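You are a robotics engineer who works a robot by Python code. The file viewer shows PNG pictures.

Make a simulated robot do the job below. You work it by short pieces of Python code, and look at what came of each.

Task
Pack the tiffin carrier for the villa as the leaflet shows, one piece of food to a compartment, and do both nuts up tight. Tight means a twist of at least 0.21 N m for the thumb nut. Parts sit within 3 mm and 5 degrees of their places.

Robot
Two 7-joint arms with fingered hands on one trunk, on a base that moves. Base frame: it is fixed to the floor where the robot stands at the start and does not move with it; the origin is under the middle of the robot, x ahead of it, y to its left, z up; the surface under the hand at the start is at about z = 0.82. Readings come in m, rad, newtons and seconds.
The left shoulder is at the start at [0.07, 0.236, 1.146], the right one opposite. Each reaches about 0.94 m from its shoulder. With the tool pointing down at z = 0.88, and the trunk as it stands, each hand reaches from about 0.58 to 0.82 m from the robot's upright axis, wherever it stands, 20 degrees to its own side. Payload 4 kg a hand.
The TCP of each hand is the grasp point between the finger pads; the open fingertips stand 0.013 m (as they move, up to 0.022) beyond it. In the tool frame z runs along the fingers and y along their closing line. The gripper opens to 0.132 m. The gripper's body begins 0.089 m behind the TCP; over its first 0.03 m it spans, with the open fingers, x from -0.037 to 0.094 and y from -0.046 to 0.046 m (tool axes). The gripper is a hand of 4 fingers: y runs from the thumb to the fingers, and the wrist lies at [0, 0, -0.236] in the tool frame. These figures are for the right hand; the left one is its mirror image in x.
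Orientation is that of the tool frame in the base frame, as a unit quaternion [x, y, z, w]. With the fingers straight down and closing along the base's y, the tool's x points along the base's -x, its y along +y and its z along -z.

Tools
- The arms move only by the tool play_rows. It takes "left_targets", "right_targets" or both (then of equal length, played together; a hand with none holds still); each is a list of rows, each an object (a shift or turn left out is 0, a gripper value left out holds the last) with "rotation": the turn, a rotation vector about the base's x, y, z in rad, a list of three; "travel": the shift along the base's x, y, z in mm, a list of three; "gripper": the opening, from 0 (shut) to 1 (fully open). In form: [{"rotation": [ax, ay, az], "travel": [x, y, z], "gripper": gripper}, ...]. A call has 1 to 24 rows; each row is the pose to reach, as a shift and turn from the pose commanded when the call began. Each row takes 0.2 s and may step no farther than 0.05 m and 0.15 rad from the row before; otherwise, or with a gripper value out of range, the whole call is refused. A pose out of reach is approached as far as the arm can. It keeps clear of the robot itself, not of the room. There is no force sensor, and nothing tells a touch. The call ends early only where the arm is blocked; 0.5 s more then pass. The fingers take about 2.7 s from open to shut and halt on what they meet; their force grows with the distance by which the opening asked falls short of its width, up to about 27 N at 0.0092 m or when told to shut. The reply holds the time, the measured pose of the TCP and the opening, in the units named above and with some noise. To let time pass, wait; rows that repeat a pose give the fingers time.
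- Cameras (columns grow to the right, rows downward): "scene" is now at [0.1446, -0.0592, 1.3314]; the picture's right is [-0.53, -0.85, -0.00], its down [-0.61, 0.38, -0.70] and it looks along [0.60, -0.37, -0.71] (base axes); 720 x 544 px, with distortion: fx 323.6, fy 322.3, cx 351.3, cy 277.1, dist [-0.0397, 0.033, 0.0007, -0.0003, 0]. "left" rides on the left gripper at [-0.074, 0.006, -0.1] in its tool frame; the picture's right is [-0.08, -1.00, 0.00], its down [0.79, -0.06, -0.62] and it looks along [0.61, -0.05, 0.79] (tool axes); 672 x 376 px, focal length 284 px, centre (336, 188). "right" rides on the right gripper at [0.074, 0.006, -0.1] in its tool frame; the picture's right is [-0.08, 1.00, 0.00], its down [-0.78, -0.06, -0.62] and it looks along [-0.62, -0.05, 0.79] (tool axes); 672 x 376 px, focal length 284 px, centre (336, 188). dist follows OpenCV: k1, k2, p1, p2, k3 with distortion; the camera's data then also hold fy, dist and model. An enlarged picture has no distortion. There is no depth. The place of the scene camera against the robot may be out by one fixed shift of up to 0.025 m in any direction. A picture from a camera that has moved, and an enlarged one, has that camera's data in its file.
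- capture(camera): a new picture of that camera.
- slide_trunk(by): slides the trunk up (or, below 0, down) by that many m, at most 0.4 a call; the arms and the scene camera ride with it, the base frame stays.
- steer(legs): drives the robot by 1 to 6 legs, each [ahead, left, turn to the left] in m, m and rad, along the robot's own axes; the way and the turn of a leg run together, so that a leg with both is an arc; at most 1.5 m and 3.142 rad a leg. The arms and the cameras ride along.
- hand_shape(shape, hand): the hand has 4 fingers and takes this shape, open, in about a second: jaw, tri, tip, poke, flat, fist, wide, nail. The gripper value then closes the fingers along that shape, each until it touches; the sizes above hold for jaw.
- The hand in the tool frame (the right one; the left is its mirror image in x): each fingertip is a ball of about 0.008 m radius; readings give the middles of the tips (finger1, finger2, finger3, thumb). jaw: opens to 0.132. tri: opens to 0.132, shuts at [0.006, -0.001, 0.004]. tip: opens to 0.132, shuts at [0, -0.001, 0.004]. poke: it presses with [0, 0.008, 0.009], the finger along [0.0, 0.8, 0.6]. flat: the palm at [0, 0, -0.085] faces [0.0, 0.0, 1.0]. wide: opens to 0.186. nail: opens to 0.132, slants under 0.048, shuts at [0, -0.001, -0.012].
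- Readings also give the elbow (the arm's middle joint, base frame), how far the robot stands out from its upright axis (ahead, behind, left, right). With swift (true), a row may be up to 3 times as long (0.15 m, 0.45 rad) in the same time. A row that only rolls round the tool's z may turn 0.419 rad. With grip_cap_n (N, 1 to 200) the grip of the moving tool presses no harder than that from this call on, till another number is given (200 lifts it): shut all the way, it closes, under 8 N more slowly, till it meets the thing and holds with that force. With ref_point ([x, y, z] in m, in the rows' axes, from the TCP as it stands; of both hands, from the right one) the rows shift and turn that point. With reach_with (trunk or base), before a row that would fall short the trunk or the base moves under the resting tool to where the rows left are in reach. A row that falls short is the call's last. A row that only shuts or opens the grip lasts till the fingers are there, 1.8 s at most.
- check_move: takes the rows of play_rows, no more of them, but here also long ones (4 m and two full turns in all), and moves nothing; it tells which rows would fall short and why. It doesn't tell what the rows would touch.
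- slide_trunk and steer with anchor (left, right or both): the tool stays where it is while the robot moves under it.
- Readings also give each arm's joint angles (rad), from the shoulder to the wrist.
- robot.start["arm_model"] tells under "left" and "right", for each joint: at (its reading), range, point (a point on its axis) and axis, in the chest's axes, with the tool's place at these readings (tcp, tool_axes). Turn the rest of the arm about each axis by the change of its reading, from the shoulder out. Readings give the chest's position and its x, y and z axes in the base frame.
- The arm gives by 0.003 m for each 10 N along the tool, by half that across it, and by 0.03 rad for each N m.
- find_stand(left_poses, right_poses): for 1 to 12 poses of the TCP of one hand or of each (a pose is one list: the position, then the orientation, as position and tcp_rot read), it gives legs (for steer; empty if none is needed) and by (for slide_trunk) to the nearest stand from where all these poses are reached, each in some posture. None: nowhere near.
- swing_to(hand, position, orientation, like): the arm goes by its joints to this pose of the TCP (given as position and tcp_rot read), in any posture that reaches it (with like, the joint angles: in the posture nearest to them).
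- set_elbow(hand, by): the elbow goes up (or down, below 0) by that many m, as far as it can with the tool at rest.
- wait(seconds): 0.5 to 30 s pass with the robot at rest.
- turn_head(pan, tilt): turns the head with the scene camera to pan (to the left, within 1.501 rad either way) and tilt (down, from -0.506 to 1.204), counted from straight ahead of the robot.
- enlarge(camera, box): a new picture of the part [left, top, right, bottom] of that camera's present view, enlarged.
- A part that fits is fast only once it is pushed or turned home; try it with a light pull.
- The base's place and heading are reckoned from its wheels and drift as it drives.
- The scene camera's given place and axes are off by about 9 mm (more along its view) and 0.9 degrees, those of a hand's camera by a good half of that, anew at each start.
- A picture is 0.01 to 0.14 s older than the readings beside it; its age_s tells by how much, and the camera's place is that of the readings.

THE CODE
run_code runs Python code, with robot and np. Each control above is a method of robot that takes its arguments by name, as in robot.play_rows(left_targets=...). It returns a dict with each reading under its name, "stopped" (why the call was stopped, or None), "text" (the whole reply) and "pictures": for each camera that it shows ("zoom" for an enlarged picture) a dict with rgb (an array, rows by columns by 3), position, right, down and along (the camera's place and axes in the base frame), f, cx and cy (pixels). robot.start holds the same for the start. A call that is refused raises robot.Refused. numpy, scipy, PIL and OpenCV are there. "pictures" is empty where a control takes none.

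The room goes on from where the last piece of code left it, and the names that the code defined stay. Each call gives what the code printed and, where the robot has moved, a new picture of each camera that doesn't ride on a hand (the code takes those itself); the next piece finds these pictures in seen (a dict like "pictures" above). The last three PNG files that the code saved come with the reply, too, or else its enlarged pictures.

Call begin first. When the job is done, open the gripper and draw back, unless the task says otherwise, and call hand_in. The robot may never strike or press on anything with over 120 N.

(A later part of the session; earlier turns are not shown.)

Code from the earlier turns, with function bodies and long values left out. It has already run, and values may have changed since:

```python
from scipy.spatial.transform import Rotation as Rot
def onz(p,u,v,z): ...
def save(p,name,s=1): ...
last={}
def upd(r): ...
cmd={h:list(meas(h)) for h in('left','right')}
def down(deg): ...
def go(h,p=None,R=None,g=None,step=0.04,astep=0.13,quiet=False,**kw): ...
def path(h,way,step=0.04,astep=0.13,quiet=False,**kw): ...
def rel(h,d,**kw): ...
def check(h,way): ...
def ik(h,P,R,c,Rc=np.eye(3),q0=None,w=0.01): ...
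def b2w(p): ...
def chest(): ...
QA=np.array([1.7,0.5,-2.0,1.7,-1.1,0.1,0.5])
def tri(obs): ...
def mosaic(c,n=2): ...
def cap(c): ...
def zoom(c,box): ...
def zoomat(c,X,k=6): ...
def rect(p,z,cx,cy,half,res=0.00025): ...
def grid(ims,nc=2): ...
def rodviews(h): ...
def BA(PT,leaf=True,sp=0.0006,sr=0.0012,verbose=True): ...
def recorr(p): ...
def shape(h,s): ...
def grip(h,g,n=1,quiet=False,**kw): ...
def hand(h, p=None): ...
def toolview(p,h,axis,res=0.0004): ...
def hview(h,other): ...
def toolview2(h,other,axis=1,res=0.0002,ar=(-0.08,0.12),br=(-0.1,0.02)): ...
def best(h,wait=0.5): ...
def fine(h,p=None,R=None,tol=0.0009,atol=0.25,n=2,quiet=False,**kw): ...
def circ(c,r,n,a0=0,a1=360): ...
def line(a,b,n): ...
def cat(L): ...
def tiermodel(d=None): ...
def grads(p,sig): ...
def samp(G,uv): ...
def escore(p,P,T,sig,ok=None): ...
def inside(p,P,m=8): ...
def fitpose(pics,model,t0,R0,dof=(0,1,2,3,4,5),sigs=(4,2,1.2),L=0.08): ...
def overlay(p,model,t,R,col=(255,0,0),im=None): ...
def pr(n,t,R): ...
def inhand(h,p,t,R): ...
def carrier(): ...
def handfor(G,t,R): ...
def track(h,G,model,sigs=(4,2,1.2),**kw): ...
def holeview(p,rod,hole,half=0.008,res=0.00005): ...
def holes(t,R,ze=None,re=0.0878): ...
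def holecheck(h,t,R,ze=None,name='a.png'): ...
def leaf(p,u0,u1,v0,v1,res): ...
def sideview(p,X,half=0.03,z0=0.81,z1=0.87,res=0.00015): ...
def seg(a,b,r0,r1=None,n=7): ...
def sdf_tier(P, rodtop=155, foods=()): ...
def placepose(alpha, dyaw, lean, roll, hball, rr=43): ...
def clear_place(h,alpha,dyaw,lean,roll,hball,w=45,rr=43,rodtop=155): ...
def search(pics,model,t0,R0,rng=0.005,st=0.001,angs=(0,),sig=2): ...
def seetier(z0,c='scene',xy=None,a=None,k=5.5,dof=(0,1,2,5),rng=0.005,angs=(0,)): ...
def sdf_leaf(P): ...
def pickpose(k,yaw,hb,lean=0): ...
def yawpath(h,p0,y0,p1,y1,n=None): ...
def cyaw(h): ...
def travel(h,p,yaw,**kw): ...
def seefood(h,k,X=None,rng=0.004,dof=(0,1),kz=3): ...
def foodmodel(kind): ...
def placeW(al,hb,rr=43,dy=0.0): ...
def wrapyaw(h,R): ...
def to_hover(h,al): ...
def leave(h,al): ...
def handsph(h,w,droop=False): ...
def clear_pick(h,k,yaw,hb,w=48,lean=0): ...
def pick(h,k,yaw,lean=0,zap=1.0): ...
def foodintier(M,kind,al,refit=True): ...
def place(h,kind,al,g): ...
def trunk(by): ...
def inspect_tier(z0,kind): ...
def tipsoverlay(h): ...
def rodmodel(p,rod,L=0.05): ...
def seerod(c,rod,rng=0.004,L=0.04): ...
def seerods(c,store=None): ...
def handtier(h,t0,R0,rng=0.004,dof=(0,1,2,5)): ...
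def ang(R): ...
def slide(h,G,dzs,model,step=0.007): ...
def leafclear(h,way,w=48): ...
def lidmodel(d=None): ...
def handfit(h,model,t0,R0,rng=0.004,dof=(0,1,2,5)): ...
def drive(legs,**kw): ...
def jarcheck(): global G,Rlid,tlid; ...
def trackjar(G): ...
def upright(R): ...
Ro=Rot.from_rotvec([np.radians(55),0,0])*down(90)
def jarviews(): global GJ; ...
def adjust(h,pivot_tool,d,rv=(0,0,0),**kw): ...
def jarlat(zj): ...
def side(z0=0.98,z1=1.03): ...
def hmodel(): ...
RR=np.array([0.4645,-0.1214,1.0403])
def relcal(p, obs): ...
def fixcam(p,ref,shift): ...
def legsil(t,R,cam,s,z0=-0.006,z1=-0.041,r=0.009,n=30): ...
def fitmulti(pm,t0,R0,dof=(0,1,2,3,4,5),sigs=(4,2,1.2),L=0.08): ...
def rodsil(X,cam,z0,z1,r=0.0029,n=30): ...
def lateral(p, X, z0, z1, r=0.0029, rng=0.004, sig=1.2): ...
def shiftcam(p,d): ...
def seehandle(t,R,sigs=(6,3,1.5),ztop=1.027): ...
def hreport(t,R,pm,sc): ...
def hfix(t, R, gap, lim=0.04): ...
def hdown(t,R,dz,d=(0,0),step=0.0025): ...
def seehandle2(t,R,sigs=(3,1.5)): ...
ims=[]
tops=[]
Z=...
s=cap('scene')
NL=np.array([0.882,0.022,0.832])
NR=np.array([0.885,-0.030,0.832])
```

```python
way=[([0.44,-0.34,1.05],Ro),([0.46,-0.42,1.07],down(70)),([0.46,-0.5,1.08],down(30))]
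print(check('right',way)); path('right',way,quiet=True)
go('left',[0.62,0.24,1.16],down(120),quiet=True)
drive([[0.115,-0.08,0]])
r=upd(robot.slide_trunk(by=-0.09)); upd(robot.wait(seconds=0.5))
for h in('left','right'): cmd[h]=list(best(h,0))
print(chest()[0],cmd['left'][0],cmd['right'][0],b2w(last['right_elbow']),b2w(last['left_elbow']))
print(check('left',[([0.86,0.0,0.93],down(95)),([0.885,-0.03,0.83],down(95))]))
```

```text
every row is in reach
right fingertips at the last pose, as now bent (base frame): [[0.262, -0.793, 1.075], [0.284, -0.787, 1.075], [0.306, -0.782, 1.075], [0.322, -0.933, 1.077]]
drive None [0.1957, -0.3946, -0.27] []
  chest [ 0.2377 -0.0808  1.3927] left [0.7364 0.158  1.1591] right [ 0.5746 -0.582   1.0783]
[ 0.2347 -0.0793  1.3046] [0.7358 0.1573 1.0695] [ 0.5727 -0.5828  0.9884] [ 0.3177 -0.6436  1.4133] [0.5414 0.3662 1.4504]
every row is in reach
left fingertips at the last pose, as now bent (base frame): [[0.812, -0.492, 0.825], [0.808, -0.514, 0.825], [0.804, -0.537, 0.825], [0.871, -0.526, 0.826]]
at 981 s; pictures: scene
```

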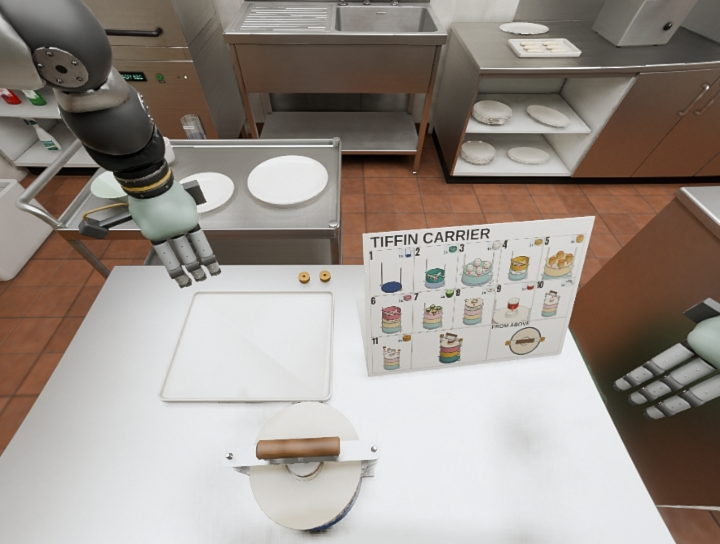

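```python
ZS=zoomat('scene',(NL+NR)/2,8)
print('leaflet left edge',onz(cap('scene'),368,376,0.819))
go('left',[0.85,0.06,0.96],down(95),quiet=True)
go('left',[0.882,0.022,0.885],down(95),step=0.025,quiet=True); upd(robot.wait(seconds=0.6))
M=mosaic('left',2); save(M,'a.png'); save(ZS,'b.png',1.5)
ZH=zoomat('left',(NL+NR)/2,2.5); save(ZH,'c.png',2)
```

```text
leaflet left edge [ 0.6335 -0.1308  0.819 ]
at 984 s; pictures: scene, a.png, b.png, c.png
```

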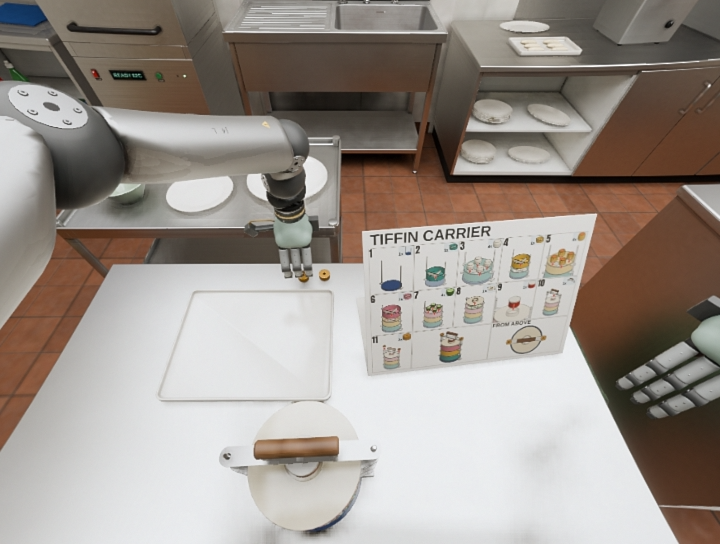

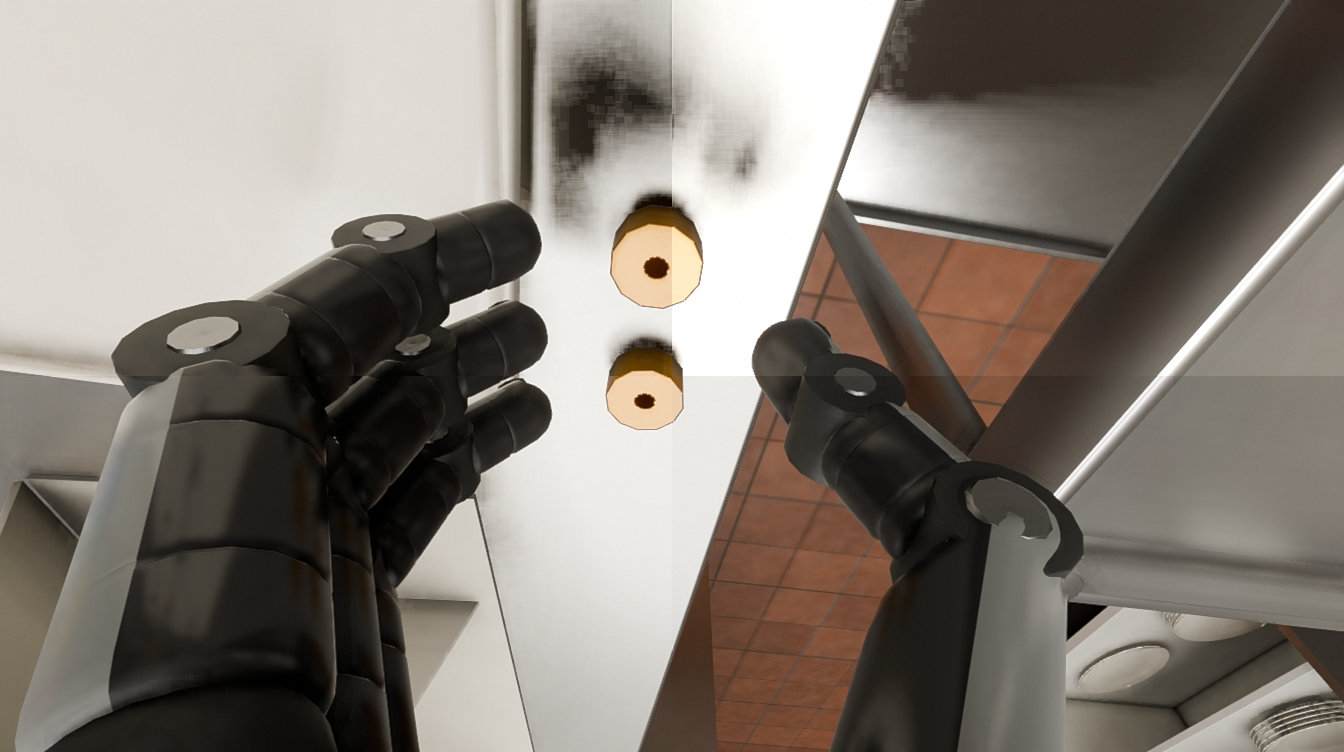

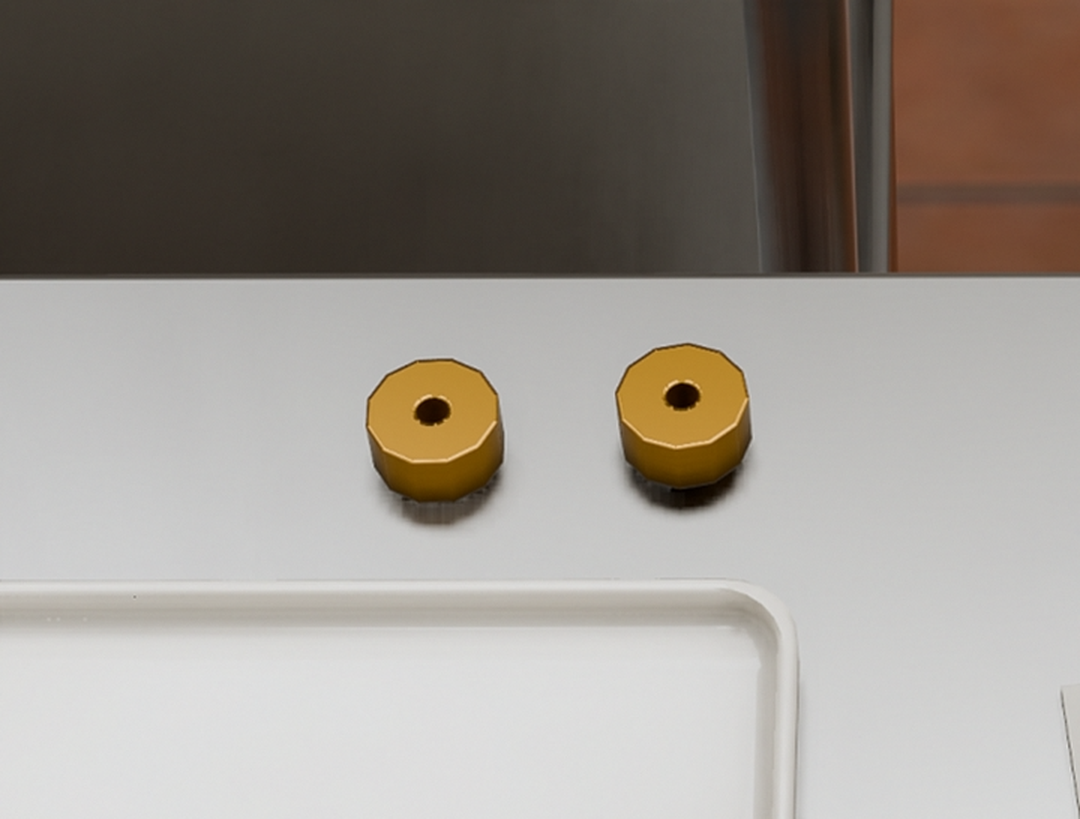

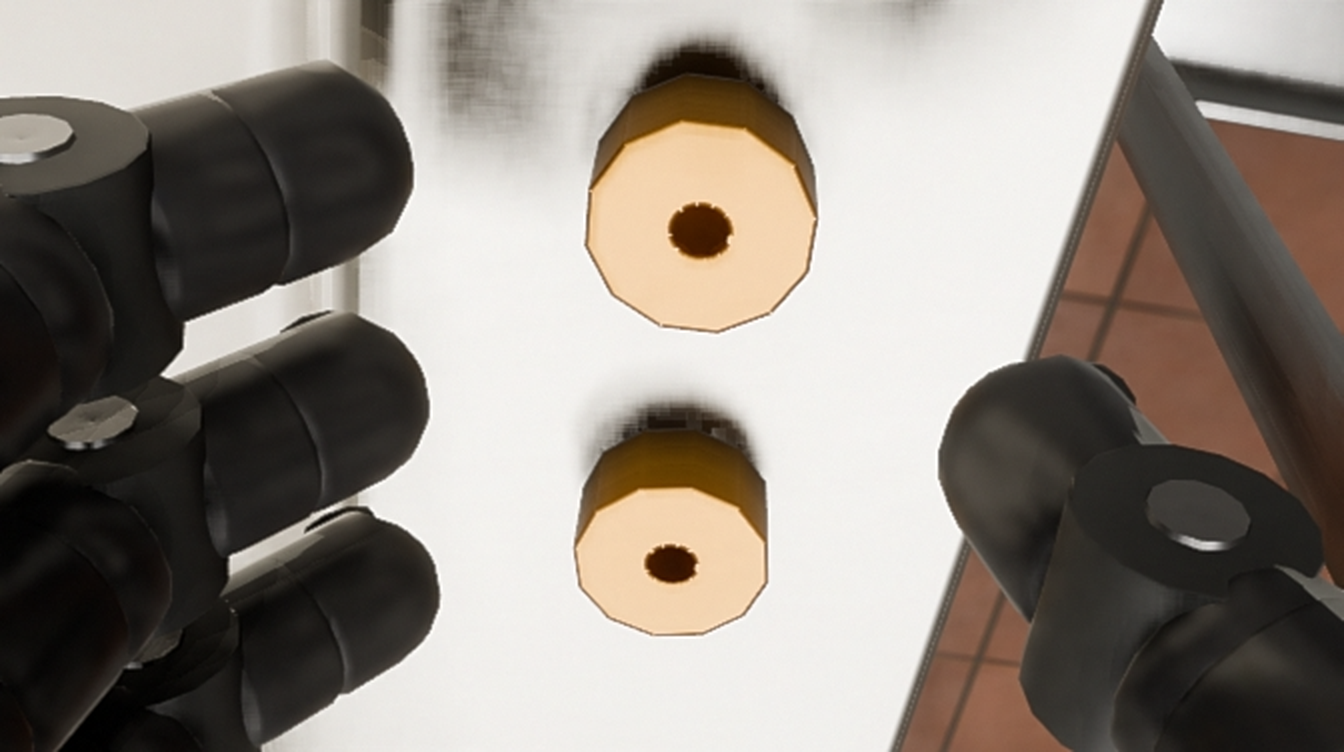

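```python
print(tri([(ZH,700/2,231/2),(ZS,432/1.5,410/1.5)]),tri([(ZH,671/2,563/2),(ZS,682/1.5,396/1.5)]))
def poly(Rn,z,n=6,ks=range(12)):
    L=[]
    for k in ks:
        a0,a1=np.radians(30*k-15),np.radians(30*k+15); A=np.array([Rn*np.cos(a0),Rn*np.sin(a0),z]); B=np.array([Rn*np.cos(a1),Rn*np.sin(a1),z])
        L.append(line(A+(B-A)*0.08,A+(B-A)*0.92,n))
    return L
def nutmodel(Rn,Hn,p=None,t=None,R=None):
    # origin: middle of the top face; flats face local 0,30,.. deg
    L=poly(Rn,0)+[circ([0,0,0],0.0033,16)]
    if p is not None and Hn:
        c=R.inv().apply(p['position']-t); ks=[k for k in range(12) if c[0]*np.cos(np.radians(30*k))+c[1]*np.sin(np.radians(30*k))>Rn*2]
        L+=poly(Rn,-Hn,6,ks)
    return cat(L)
for nm,(u,v) in(('L',(350,115.5)),('R',(335.5,281.5))):
    t0=onz(ZH,u,v,0.833); res=[]
    for Rn in(0.012,0.0125,0.013,0.0135,0.014):
        md=nutmodel(Rn,0); t1,R1=search([ZH],md,t0,Rot.identity(),0.0005,0.0005,angs=range(-15,15,3),sig=1.5); t1,R1,sc=fitpose([ZH],md,t1,R1,dof=(0,1,5),sigs=(1.5,1),L=0.012); res.append((sc,Rn,t1,R1))
    sc,Rn,t1,R1=max(res,key=lambda x:x[0]); print(nm,[(r[1],round(r[0])) for r in res],t1,np.degrees(R1.as_rotvec()[2]))
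    o=[]
    for Hn in np.arange(0.011,0.017,0.0005):
        md=nutmodel(Rn,Hn,ZH,t1,R1); P=R1.apply(md[0][88:])+t1; o.append((round(Hn*1000,1),round(escore(ZH,P,R1.apply(md[1][88:]),1,inside(ZH,P)))))
    print(o)
save(grid([rect(ZH,0.833,0.883,-0.004,(0.025,0.045),0.0001),rect(ZS,0.833,0.883,-0.004,(0.025,0.045),0.0001)],1),'a.png')
```

```text
(array([0.8831, 0.0189, 0.8346]), array([0.882, 0.882])) (array([ 0.8868, -0.0325,  0.8343]), array([0.7437, 0.7437]))
L [(0.012, 135), (0.0125, 162), (0.013, 219), (0.0135, 357), (0.014, 382)] [0.8838 0.017  0.833 ] 2.4630131848229437
[(np.float64(11.0), 36), (np.float64(11.5), 42), (np.float64(12.0), 51), (np.float64(12.5), 59), (np.float64(13.0), 68), (np.float64(13.5), 77), (np.float64(14.0), 86), (np.float64(14.5), 94), (np.float64(15.0), 96), (np.float64(15.5), 90), (np.float64(16.0), 80), (np.float64(16.5), 72), (np.float64(17.0), 69)]
R [(0.012, 146), (0.0125, 172), (0.013, 235), (0.0135, 351), (0.014, 387)] [ 0.8877 -0.0348  0.833 ] 12.432720103798426
[(np.float64(11.0), 28), (np.float64(11.5), 32), (np.float64(12.0), 37), (np.float64(12.5), 45), (np.float64(13.0), 57), (np.float64(13.5), 73), (np.float64(14.0), 81), (np.float64(14.5), 81), (np.float64(15.0), 72), (np.float64(15.5), 61), (np.float64(16.0), 59), (np.float64(16.5), 61), (np.float64(17.0), 61)]
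at 984 s; pictures: a.png
```

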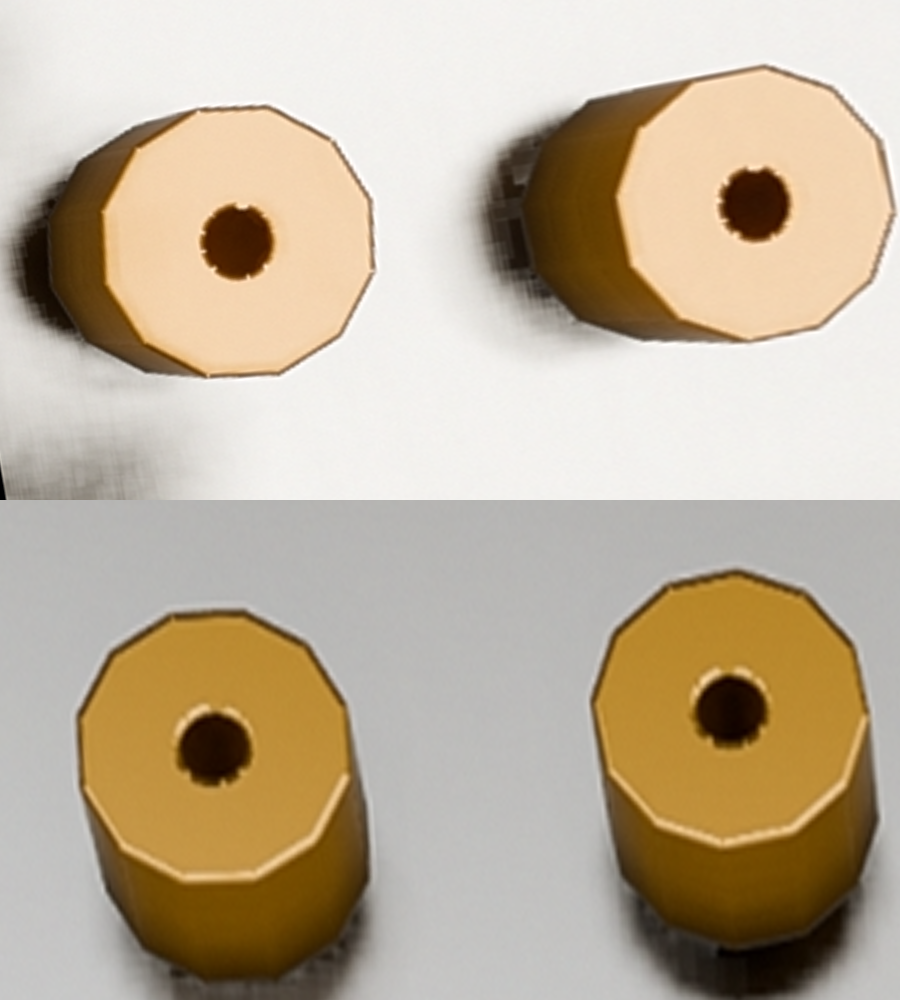

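```python
RN=0.0139; HN=0.014
def seenut(h,t0,a0=None,k=3,dof=(0,1,5),rng=0.003,side=False,R0=None):
    Z=zoomat(h,t0,k); md=nutmodel(RN,0)
    if R0 is None:
        angs=range(-15,15,3) if a0 is None else (a0-3,a0,a0+3)
        t,R=search([Z],md,np.array(t0),Rot.identity(),rng,0.0006,angs=angs,sig=2.5)
    else: t,R=search([Z],md,np.array(t0),R0,rng,0.0006,angs=(-6,-3,0,3,6),sig=2.5)
    if side: md=nutmodel(RN,HN,Z,t,R)
    t,R,sc=fitpose([Z],md,t,R,dof=dof,sigs=(2.5,1.5,1),L=0.014)
    return Z,t,R,sc,md
def nutyaw(R): x=R.apply([1,0,0]); return np.degrees(np.arctan2(x[1],x[0]))
go('left',[0.8875,-0.0345,0.875],down(102.4),g=0.31,quiet=True)
go('left',[0.8875,-0.0345,0.858],down(102.4),step=0.01,quiet=True); upd(robot.wait(seconds=0.6))
for dof in((0,1,5),(0,1,2,5)):
    Z,tn,Rn_,sc,md=seenut('left',[0.8877,-0.0348,0.8335],12,dof=dof,side=True); print(tn,nutyaw(Rn_),sc)
th,Rh=hand('left',Z); print('hand',th,'nut in tool',Rh.inv().apply(tn-th),last['left_grip_width'])
save(overlay(Z,md,tn,Rn_),'a.png',1.5); save(cap('left'),'b.png',1.5)
```

```text
[ 0.8878 -0.0358  0.8335] 11.8883765484119 416.97743222535723
[ 0.8875 -0.0347  0.8354] 12.251509017684834 474.55854767340793
hand [ 0.8884 -0.0363  0.8581] nut in tool [-0.0017  0.0004  0.0228] 0.0407
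at 987 s; pictures: scene, a.png, b.png
```

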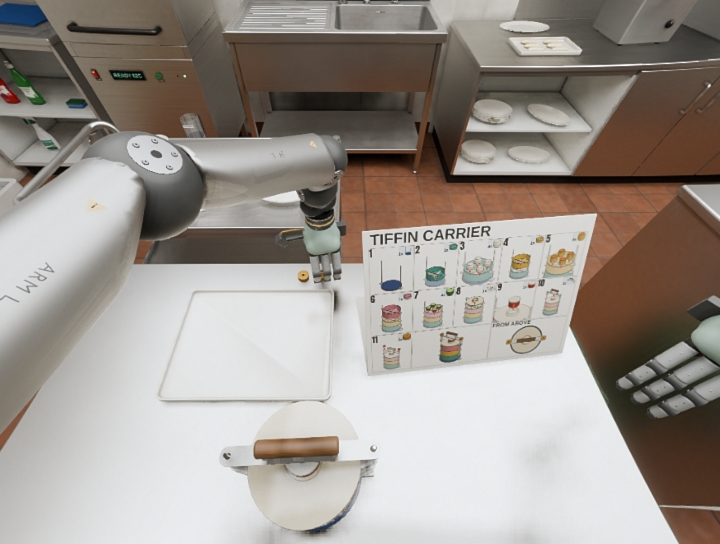

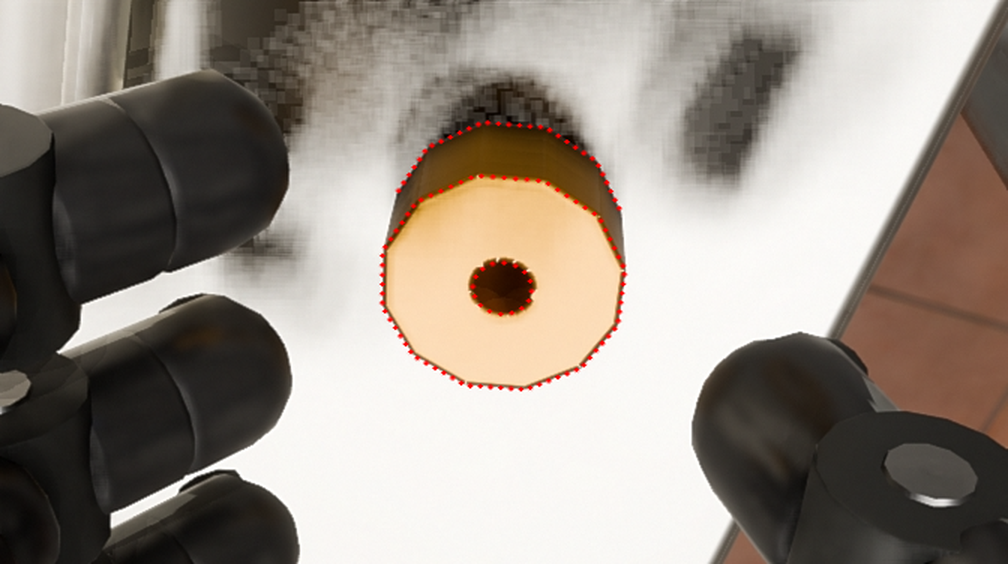

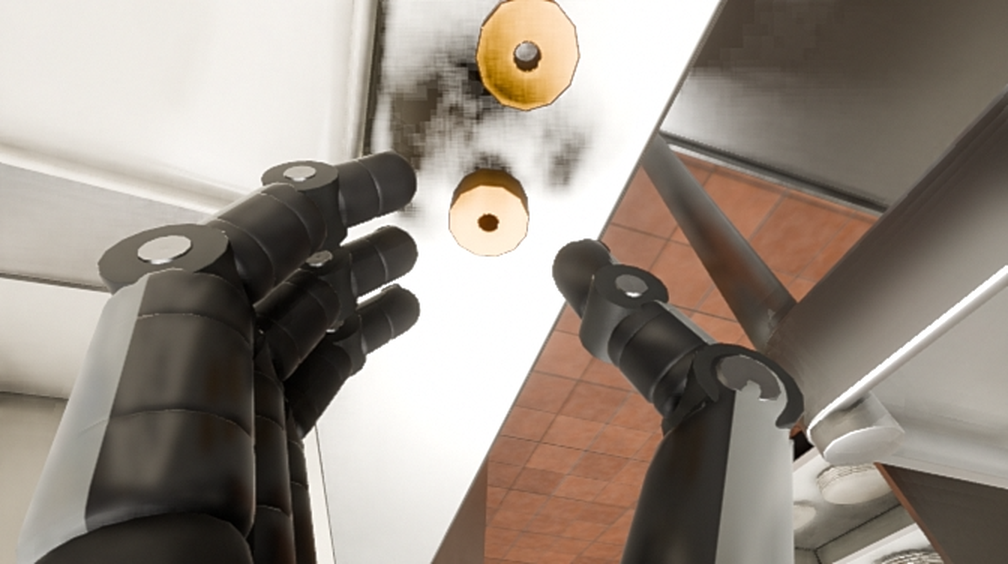

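```python
fine('left',[0.8876,-0.0350,0.8352],down(102.2),step=0.008)
Z,tn,Rn_,sc,md=seenut('left',[0.8876,-0.035,0.8345],12,dof=(0,1,2,5),side=True); th,Rh=hand('left',Z); print(tn,nutyaw(Rn_),sc,'in tool',Rh.inv().apply(tn-th),last['left_fingertips'])
a=overlay(Z,md,tn,Rn_)
grip('left',0.0,2,grip_cap_n=5); upd(robot.wait(seconds=0.8)); print(last['left_grip_width'],last['left_fingertips'])
Z2=zoomat('left',tn,3); save(grid([a,Z2]),'a.png')
```

```text
left at [ 0.8892 -0.0356  0.8356] err [ 1.6 -0.6  0.4] [ 0.14 -0.01  0.3 ] it 2
[ 0.8889 -0.0339  0.836 ] 12.031157515603175 470.0901383704794 in tool [-0.0024  0.0005 -0.0005] [[-0.0232, 0.0294, 0.0049], [0.0003, 0.0298, 0.005], [0.0233, 0.0284, 0.0052], [0.0001, -0.0295, 0.0031]]
left g 0.0 w 0.0178 [[-0.0227, 0.0078, 0.0043], [0.0004, 0.0199, 0.0054], [0.0235, 0.0074, 0.0055], [-0.0002, -0.0229, 0.0026]]
0.0144 [[-0.023, 0.0036, 0.0049], [-0.0005, 0.0204, 0.0058], [0.0234, 0.0048, 0.0044], [0.0002, -0.0197, 0.0027]]
at 993 s; pictures: scene, a.png
```

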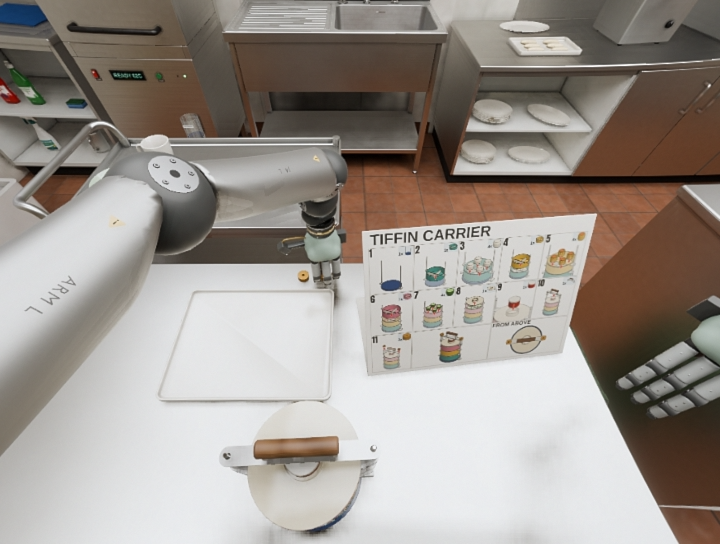

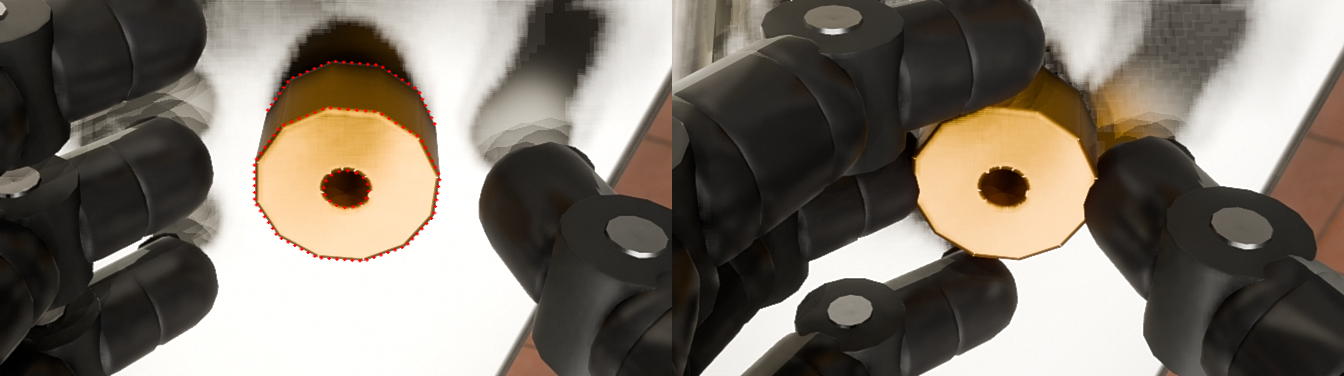

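```python
rel('left',[0,0,0.016],step=0.008,quiet=True); rel('left',[0,0,0.05],step=0.02,quiet=True); upd(robot.wait(seconds=0.5))
Z3=zoomat('left',cmd['left'][0],3); print(last['left_fingertips'])
way=[([0.80,0.10,0.93],down(100)),([0.60,0.38,0.92],down(92.2)),([0.60,0.38,0.86],down(92.2))]
print(check('left',way)); path('left',way,step=0.03,quiet=True); upd(robot.wait(seconds=0.5))
Z4=zoomat('left',cmd['left'][0],3); save(grid([Z3,Z4]),'a.png'); save(zoomat('scene',[0.6,0.38,0.85],5),'b.png')
```

```text
[[-0.0234, 0.003, 0.0043], [0.0, 0.0197, 0.0044], [0.0234, 0.004, 0.0052], [0.0002, -0.0197, 0.0027]]
every row is in reach
left fingertips at the last pose, as now bent (base frame): [[0.676, -0.025, 0.857], [0.655, -0.044, 0.856], [0.665, -0.07, 0.856], [0.693, -0.053, 0.858]]
at 1001 s; pictures: scene, a.png, b.png
```

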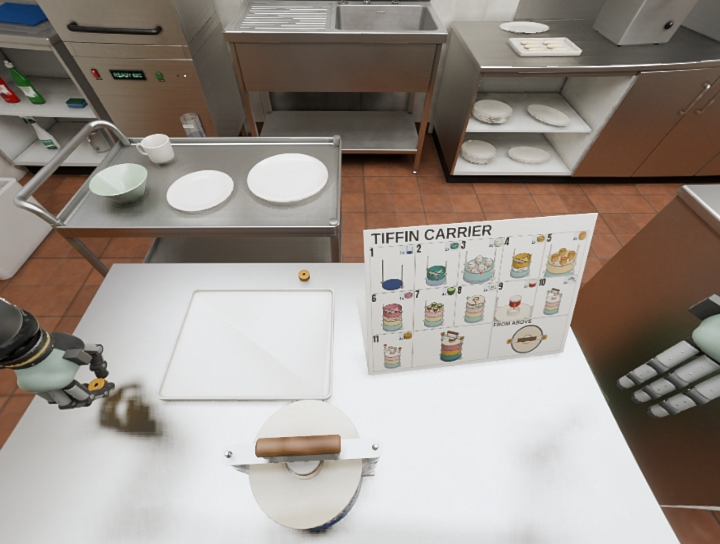

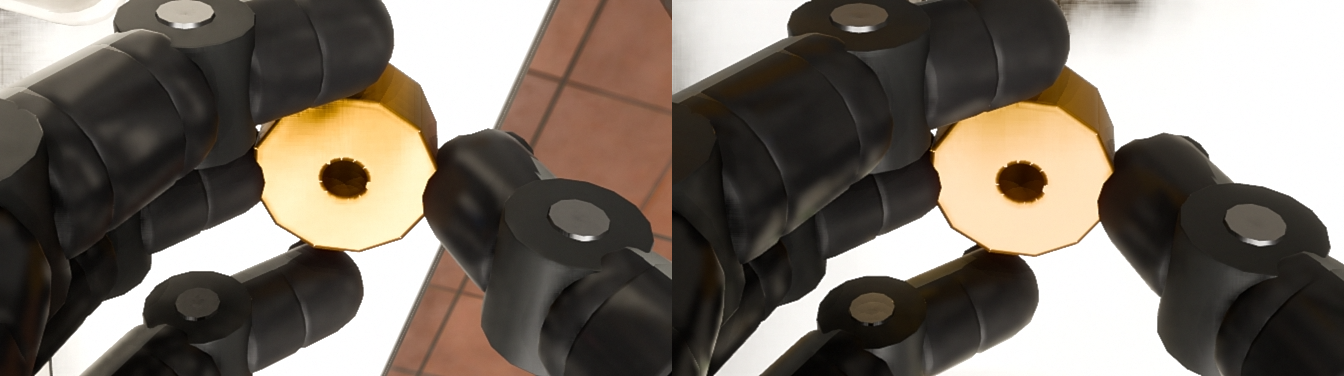

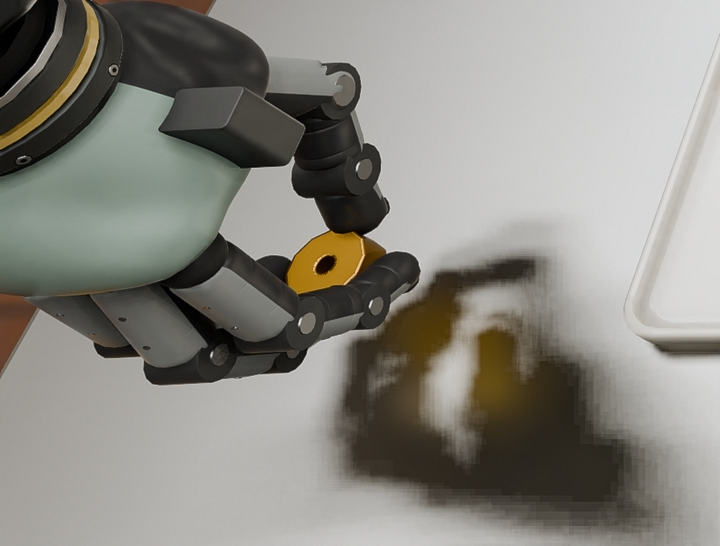

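```python
th,Rh=hand('left',Z4)
Z,tn,Rn_,sc,md=seenut('left',th+Rh.apply([-0.002,0.001,-0.0005]),dof=(0,1,2,3,4,5),side=True); print(tn,nutyaw(Rn_),sc,'in tool',Rh.inv().apply(tn-th),'axis in tool deg',np.degrees(Rh.inv().apply(Rn_.apply([0,0,-1]))[:2]))
a=overlay(Z,md,tn,Rn_)
go('left',[0.60,0.38,0.842],step=0.008,quiet=True); go('left',[0.60,0.38,0.8355],step=0.003,quiet=True); upd(robot.wait(seconds=0.5)); print(best('left',0)[0],last['left_fingertips'])
b=zoomat('left',cmd['left'][0],3); save(grid([a,b]),'a.png'); save(zoomat('scene',[0.6,0.38,0.83],8),'b.png')
```

```text
[0.6023 0.3815 0.8608] 2.1900961199679565 344.17241756438034 in tool [-0.0017  0.0004  0.0004] axis in tool deg [ 0.1326 -0.1864]
[0.6006 0.3798 0.8366] [[-0.0234, 0.003, 0.0043], [0.0, 0.0197, 0.0044], [0.0234, 0.004, 0.0052], [0.0002, -0.0197, 0.0027]]
at 1004 s; pictures: scene, a.png, b.png
```

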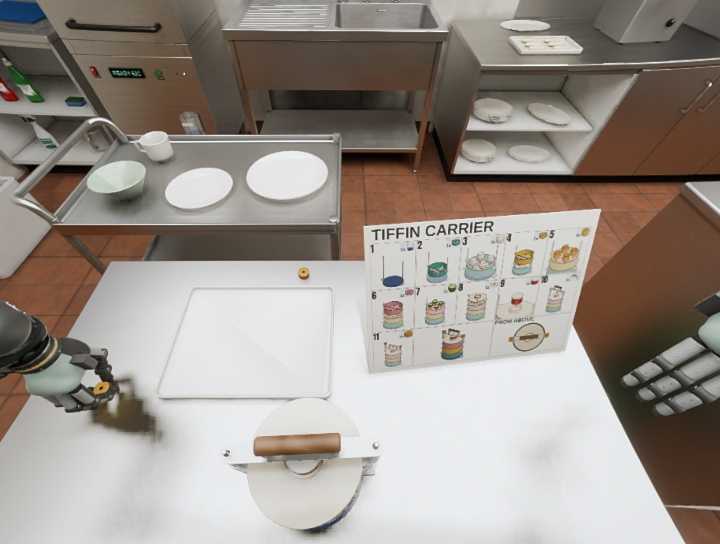

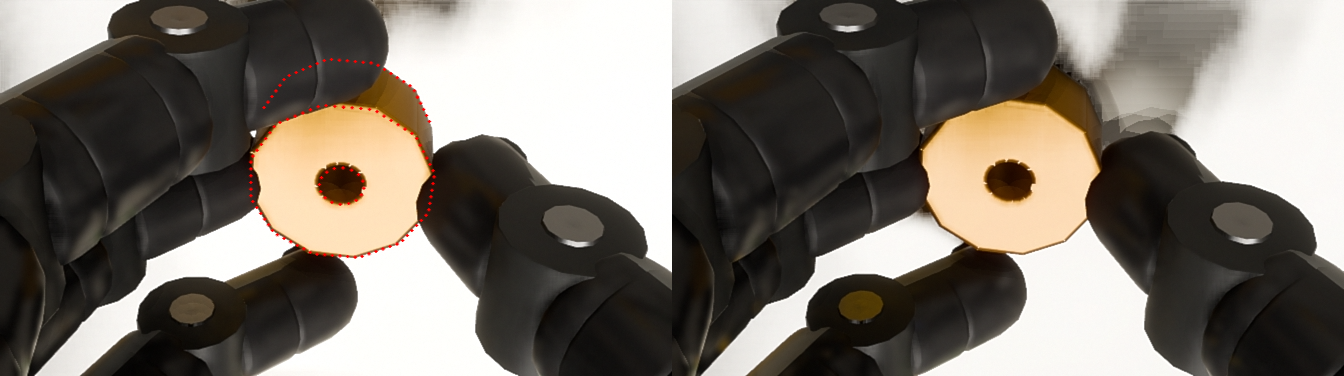

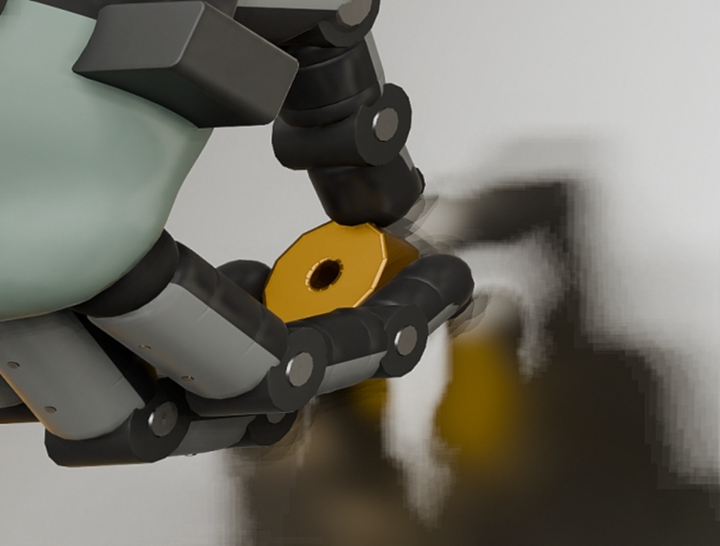

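```python
def nutinhand(h='left',guess=(-0.0017,0.0004,0.0),Rg=None,dof=(0,1,2,3,4,5),pr_=True):
    p=cap(h); th,Rh=hand(h,p)
    Z,tn,Rn_,sc,md=seenut(h,th+Rh.apply(guess),dof=dof,side=True); th,Rh=hand(h,Z); g=Rh.inv().apply(tn-th)
    ax=np.degrees(Rh.inv().apply(Rn_.apply([0,0,-1]))[:2]); x=Rh.apply([-1,0,0]); ra=(nutyaw(Rn_)-np.degrees(np.arctan2(x[1],x[0]))+15)%30-15
    if pr_: print('nut',np.round(tn*1000,1),'in tool',np.round(g*1000,1),'axis',np.round(ax,1),'rel ang %.1f sc %.0f'%(ra,sc))
    return overlay(Z,md,tn,Rn_),g,tn,Rn_
rel('left',[0,0,-0.0015],quiet=True); upd(robot.wait(seconds=0.5)); ims=[nutinhand()[0]]; print(best('left',0)[0])
for capn in(12,200):
    grip('left',0,2,grip_cap_n=capn); upd(robot.wait(seconds=0.5)); print(last['left_grip_width'],last['left_fingertips']); ims.append(nutinhand()[0])
t0=last['time']; grip('left',0.28,1); print('open time',last['time']-t0); upd(robot.wait(seconds=0.5)); ims.append(nutinhand()[0]); print(last['left_fingertips'])
save(grid(ims),'a.png')
```

```text
nut [601.1 380.1 832. ] in tool [-0.4  0.2  2.1] axis [ 0.8 -1.8] rel ang -2.7 sc 357
[0.601  0.38   0.8345]
left g 0 w 0.0115 [[-0.023, -0.0012, 0.0027], [0.0, 0.0197, 0.0058], [0.0228, -0.0011, 0.0033], [0.0007, -0.018, 0.0031]]
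0.0105 [[-0.023, -0.0006, 0.002], [0.0, 0.0197, 0.0058], [0.0228, -0.0011, 0.0033], [0.0007, -0.018, 0.0031]]
nut [599.4 381.7 834.6] in tool [-2.2  1.9 -0.1] axis [ 0.4 -2.5] rel ang -4.0 sc 256
left g 0 w 0.0095 [[-0.023, -0.0092, -0.0015], [-0.0003, 0.024, 0.0055], [0.0221, -0.0088, -0.0008], [0.0001, -0.013, 0.0012]]
0.0091 [[-0.023, -0.01, -0.0005], [-0.0003, 0.024, 0.0055], [0.0221, -0.0088, -0.0008], [0.0001, -0.013, 0.0012]]
nut [593.8 378.7 832.4] in tool [1.2 6.3 2.6] axis [-1.6 -5.2] rel ang -7.4 sc 194
left g 0.28 w 0.0399 [[-0.023, 0.0254, 0.0054], [-0.0001, 0.031, 0.0045], [0.0228, 0.0267, 0.005], [0.0006, -0.0293, 0.0034]]
open time 1.6999999999999318
nut [595.7 383.2 834.8] in tool [-2.2  5.4 -0.8] axis [-0.8  0.3] rel ang -1.5 sc 419
[[-0.023, 0.0254, 0.0054], [0.0001, 0.0273, 0.0053], [0.0228, 0.0267, 0.005], [0.0006, -0.0293, 0.0034]]
at 1010 s; pictures: scene, a.png
```

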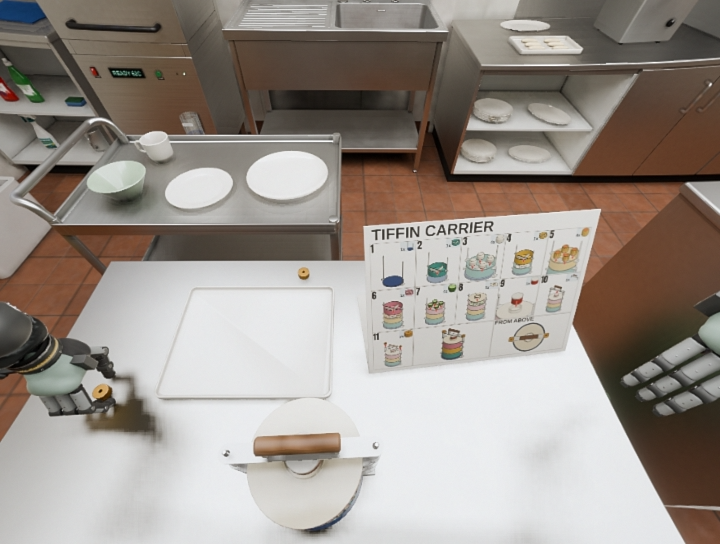

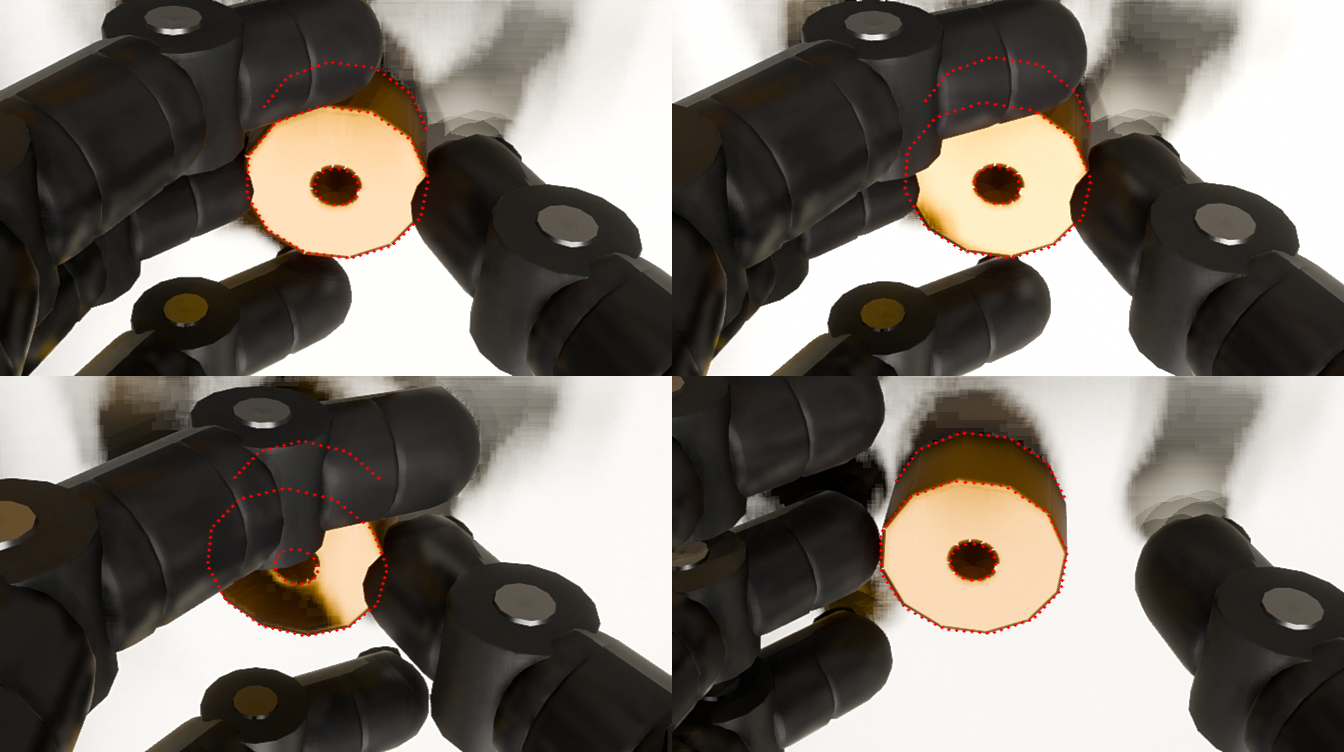

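```python
grip('left',0.4,1); rel('left',[0,0,0.035],step=0.02,quiet=True); shape('left','tip'); grip('left',0.30,2)
Z,tn,Rn_,sc,md=seenut('left',[0.5957,0.3825,0.834],0,side=True); print(tn,nutyaw(Rn_))
fine('left',[tn[0]+0.0005,tn[1]+0.0005,0.8345],down(90+nutyaw(Rn_)),step=0.012)
ims=[nutinhand()[0]]
for capn in(5,12,200):
    t0=last['time']; grip('left',0,1,grip_cap_n=capn); print('time',last['time']-t0); upd(robot.wait(seconds=1.0)); print(last['left_grip_width'],last['left_fingertips']); ims.append(nutinhand()[0])
save(grid(ims),'a.png'); save(zoomat('scene',[0.58,0.38,0.85],4),'b.png')
```

```text
left g 0.4 w 0.0519 [[-0.0228, 0.0343, 0.0046], [-0.0001, 0.0336, 0.0047], [0.0235, 0.0337, 0.0046], [-0.0001, -0.0354, 0.0032]]
left tip 0.1318 [[-0.0231, 0.0981, -0.0093], [0.0001, 0.0733, 0.0065], [0.0224, 0.099, -0.0102], [0.0002, -0.0719, 0.0048]]
left g 0.3 w 0.0388 [[-0.0225, 0.1029, -0.0131], [0.0006, 0.0269, 0.0042], [0.0233, 0.0988, -0.0088], [-0.0002, -0.0291, 0.0036]]
[0.5952 0.3822 0.834 ] -1.9237646185523642
left at [0.5953 0.3822 0.8351] err [-0.4 -0.5  0.6] [ 0.03 -0.01 -0.16] it 2
nut [595.6 380.9 835.3] in tool [ 0.9  0.1 -0.1] axis [-0.5  0.3] rel ang 0.2 sc 465
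left g 0 w 0.0223 [[-0.0221, 0.0964, -0.0069], [0.0001, 0.0191, 0.0044], [0.0227, 0.0903, -0.0016], [0.0001, -0.0211, 0.003]]
time 1.5
0.0223 [[-0.0232, 0.0864, -0.0001], [0.0001, 0.0191, 0.0044], [0.0227, 0.0903, -0.0016], [0.0001, -0.0211, 0.003]]
nut [595.8 379.6 833.7] in tool [ 2.1 -0.2  1.4] axis [1.3 0. ] rel ang -1.2 sc 364
left g 0 w 0.0214 [[-0.0228, 0.0845, 0.0004], [0.0, 0.0181, 0.0054], [0.0234, 0.0866, 0.0006], [-0.0001, -0.0193, 0.0027]]
time 0.7000000000000455
0.0215 [[-0.0241, 0.0775, 0.0033], [0.0, 0.0181, 0.0054], [0.0227, 0.084, 0.0019], [-0.0001, -0.0193, 0.0027]]
nut [595.6 380.8 835.3] in tool [ 1.  -0.  -0.3] axis [-0.3 -0.5] rel ang -2.2 sc 361
left g 0 w 0.0214 [[-0.0229, 0.0788, 0.0022], [0.0, 0.0181, 0.0054], [0.0233, 0.0866, -0.0009], [0.0002, -0.0191, 0.0031]]
time 0.6000000000000227
0.0214 [[-0.0233, 0.0783, 0.0028], [0.0, 0.0181, 0.0054], [0.0232, 0.0894, -0.0015], [0.0002, -0.0191, 0.0031]]
nut [595.4 380.7 835.6] in tool [ 1.   0.2 -0.6] axis [-0.3 -0.4] rel ang -2.2 sc 346
at 1025 s; pictures: scene, a.png, b.png
```

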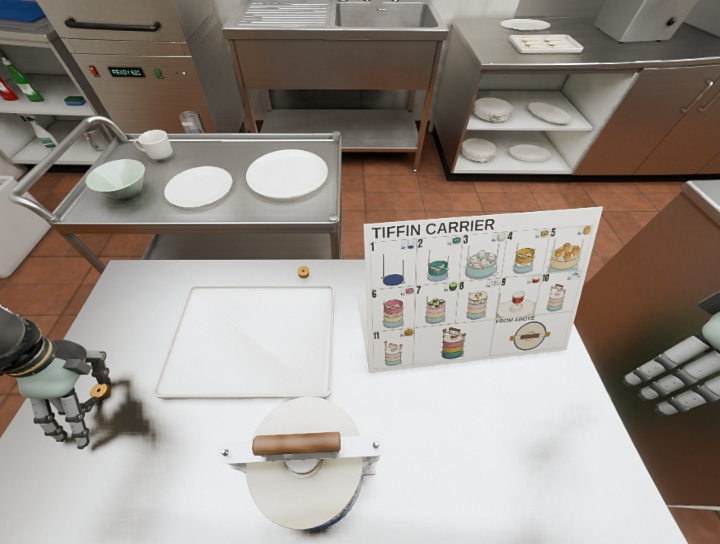

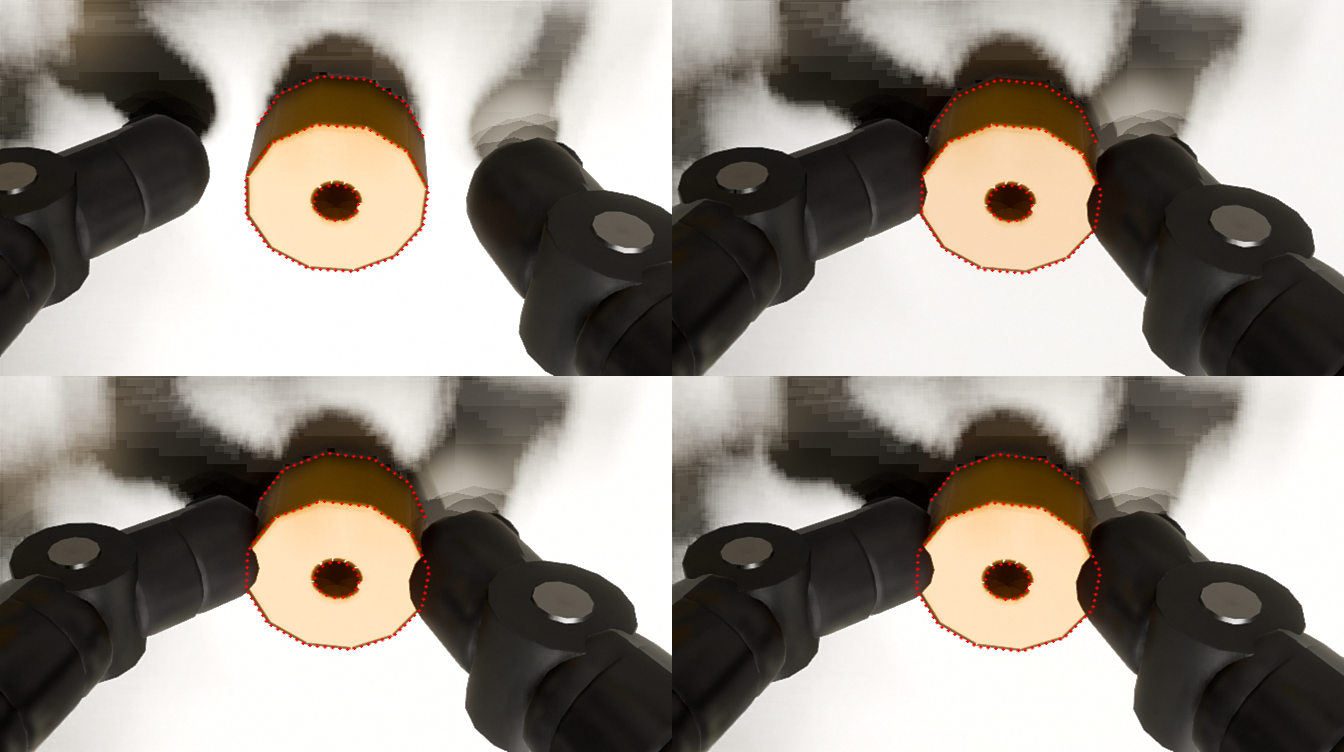

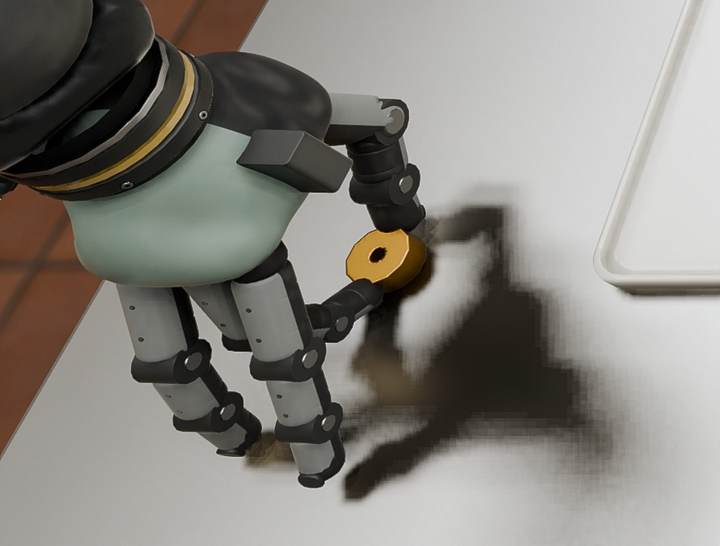

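```python
grip('left',0.31,1); NUT2=np.array([0.5955,0.3810,0.8345])
rel('left',[0,0,0.07],step=0.02,quiet=True)
way=[([0.78,0.12,0.92],down(92.5)),([0.8838,0.017,0.89],down(92.5)),([0.8838,0.017,0.86],down(92.5))]
print(check('left',way)); path('left',way,step=0.03,quiet=True); upd(robot.wait(seconds=0.6))
Z,tn,Rn_,sc,md=seenut('left',[0.8838,0.0175,0.8348],2,side=True); print(tn,nutyaw(Rn_),sc,chest()[0])
fine('left',[tn[0],tn[1],0.8352],down(90+nutyaw(Rn_)),step=0.008)
im,g,tn,Rn_=nutinhand(); save(im,'a.png'); save(cap('left'),'b.png',1.5); print(last['left_fingertips'])
```

```text
left g 0.31 w 0.0426 [[-0.0232, 0.1021, -0.0113], [0.0005, 0.0293, 0.0047], [0.0236, 0.1015, -0.0106], [0.0004, -0.0298, 0.0035]]
every row is in reach
left fingertips at the last pose, as now bent (base frame): [[0.756, -0.428, 0.871], [0.821, -0.467, 0.856], [0.744, -0.473, 0.872], [0.878, -0.48, 0.858]]
[0.8845 0.0164 0.8348] 2.6744239874714806 441.514680341721 [ 0.2371 -0.0821  1.2784]
left at [0.885  0.0157 0.8354] err [ 0.4 -0.7  0.2] [-0.16  0.43 -0.11] it 2
nut [884.2  17.  835. ] in tool [-2.2  1.   0. ] axis [-0.9 -0.1] rel ang -0.3 sc 454
[[-0.0232, 0.1006, -0.0098], [0.0005, 0.0293, 0.0047], [0.0228, 0.1028, -0.0126], [0.0004, -0.0298, 0.0035]]
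at 1037 s; pictures: scene, a.png, b.png
```

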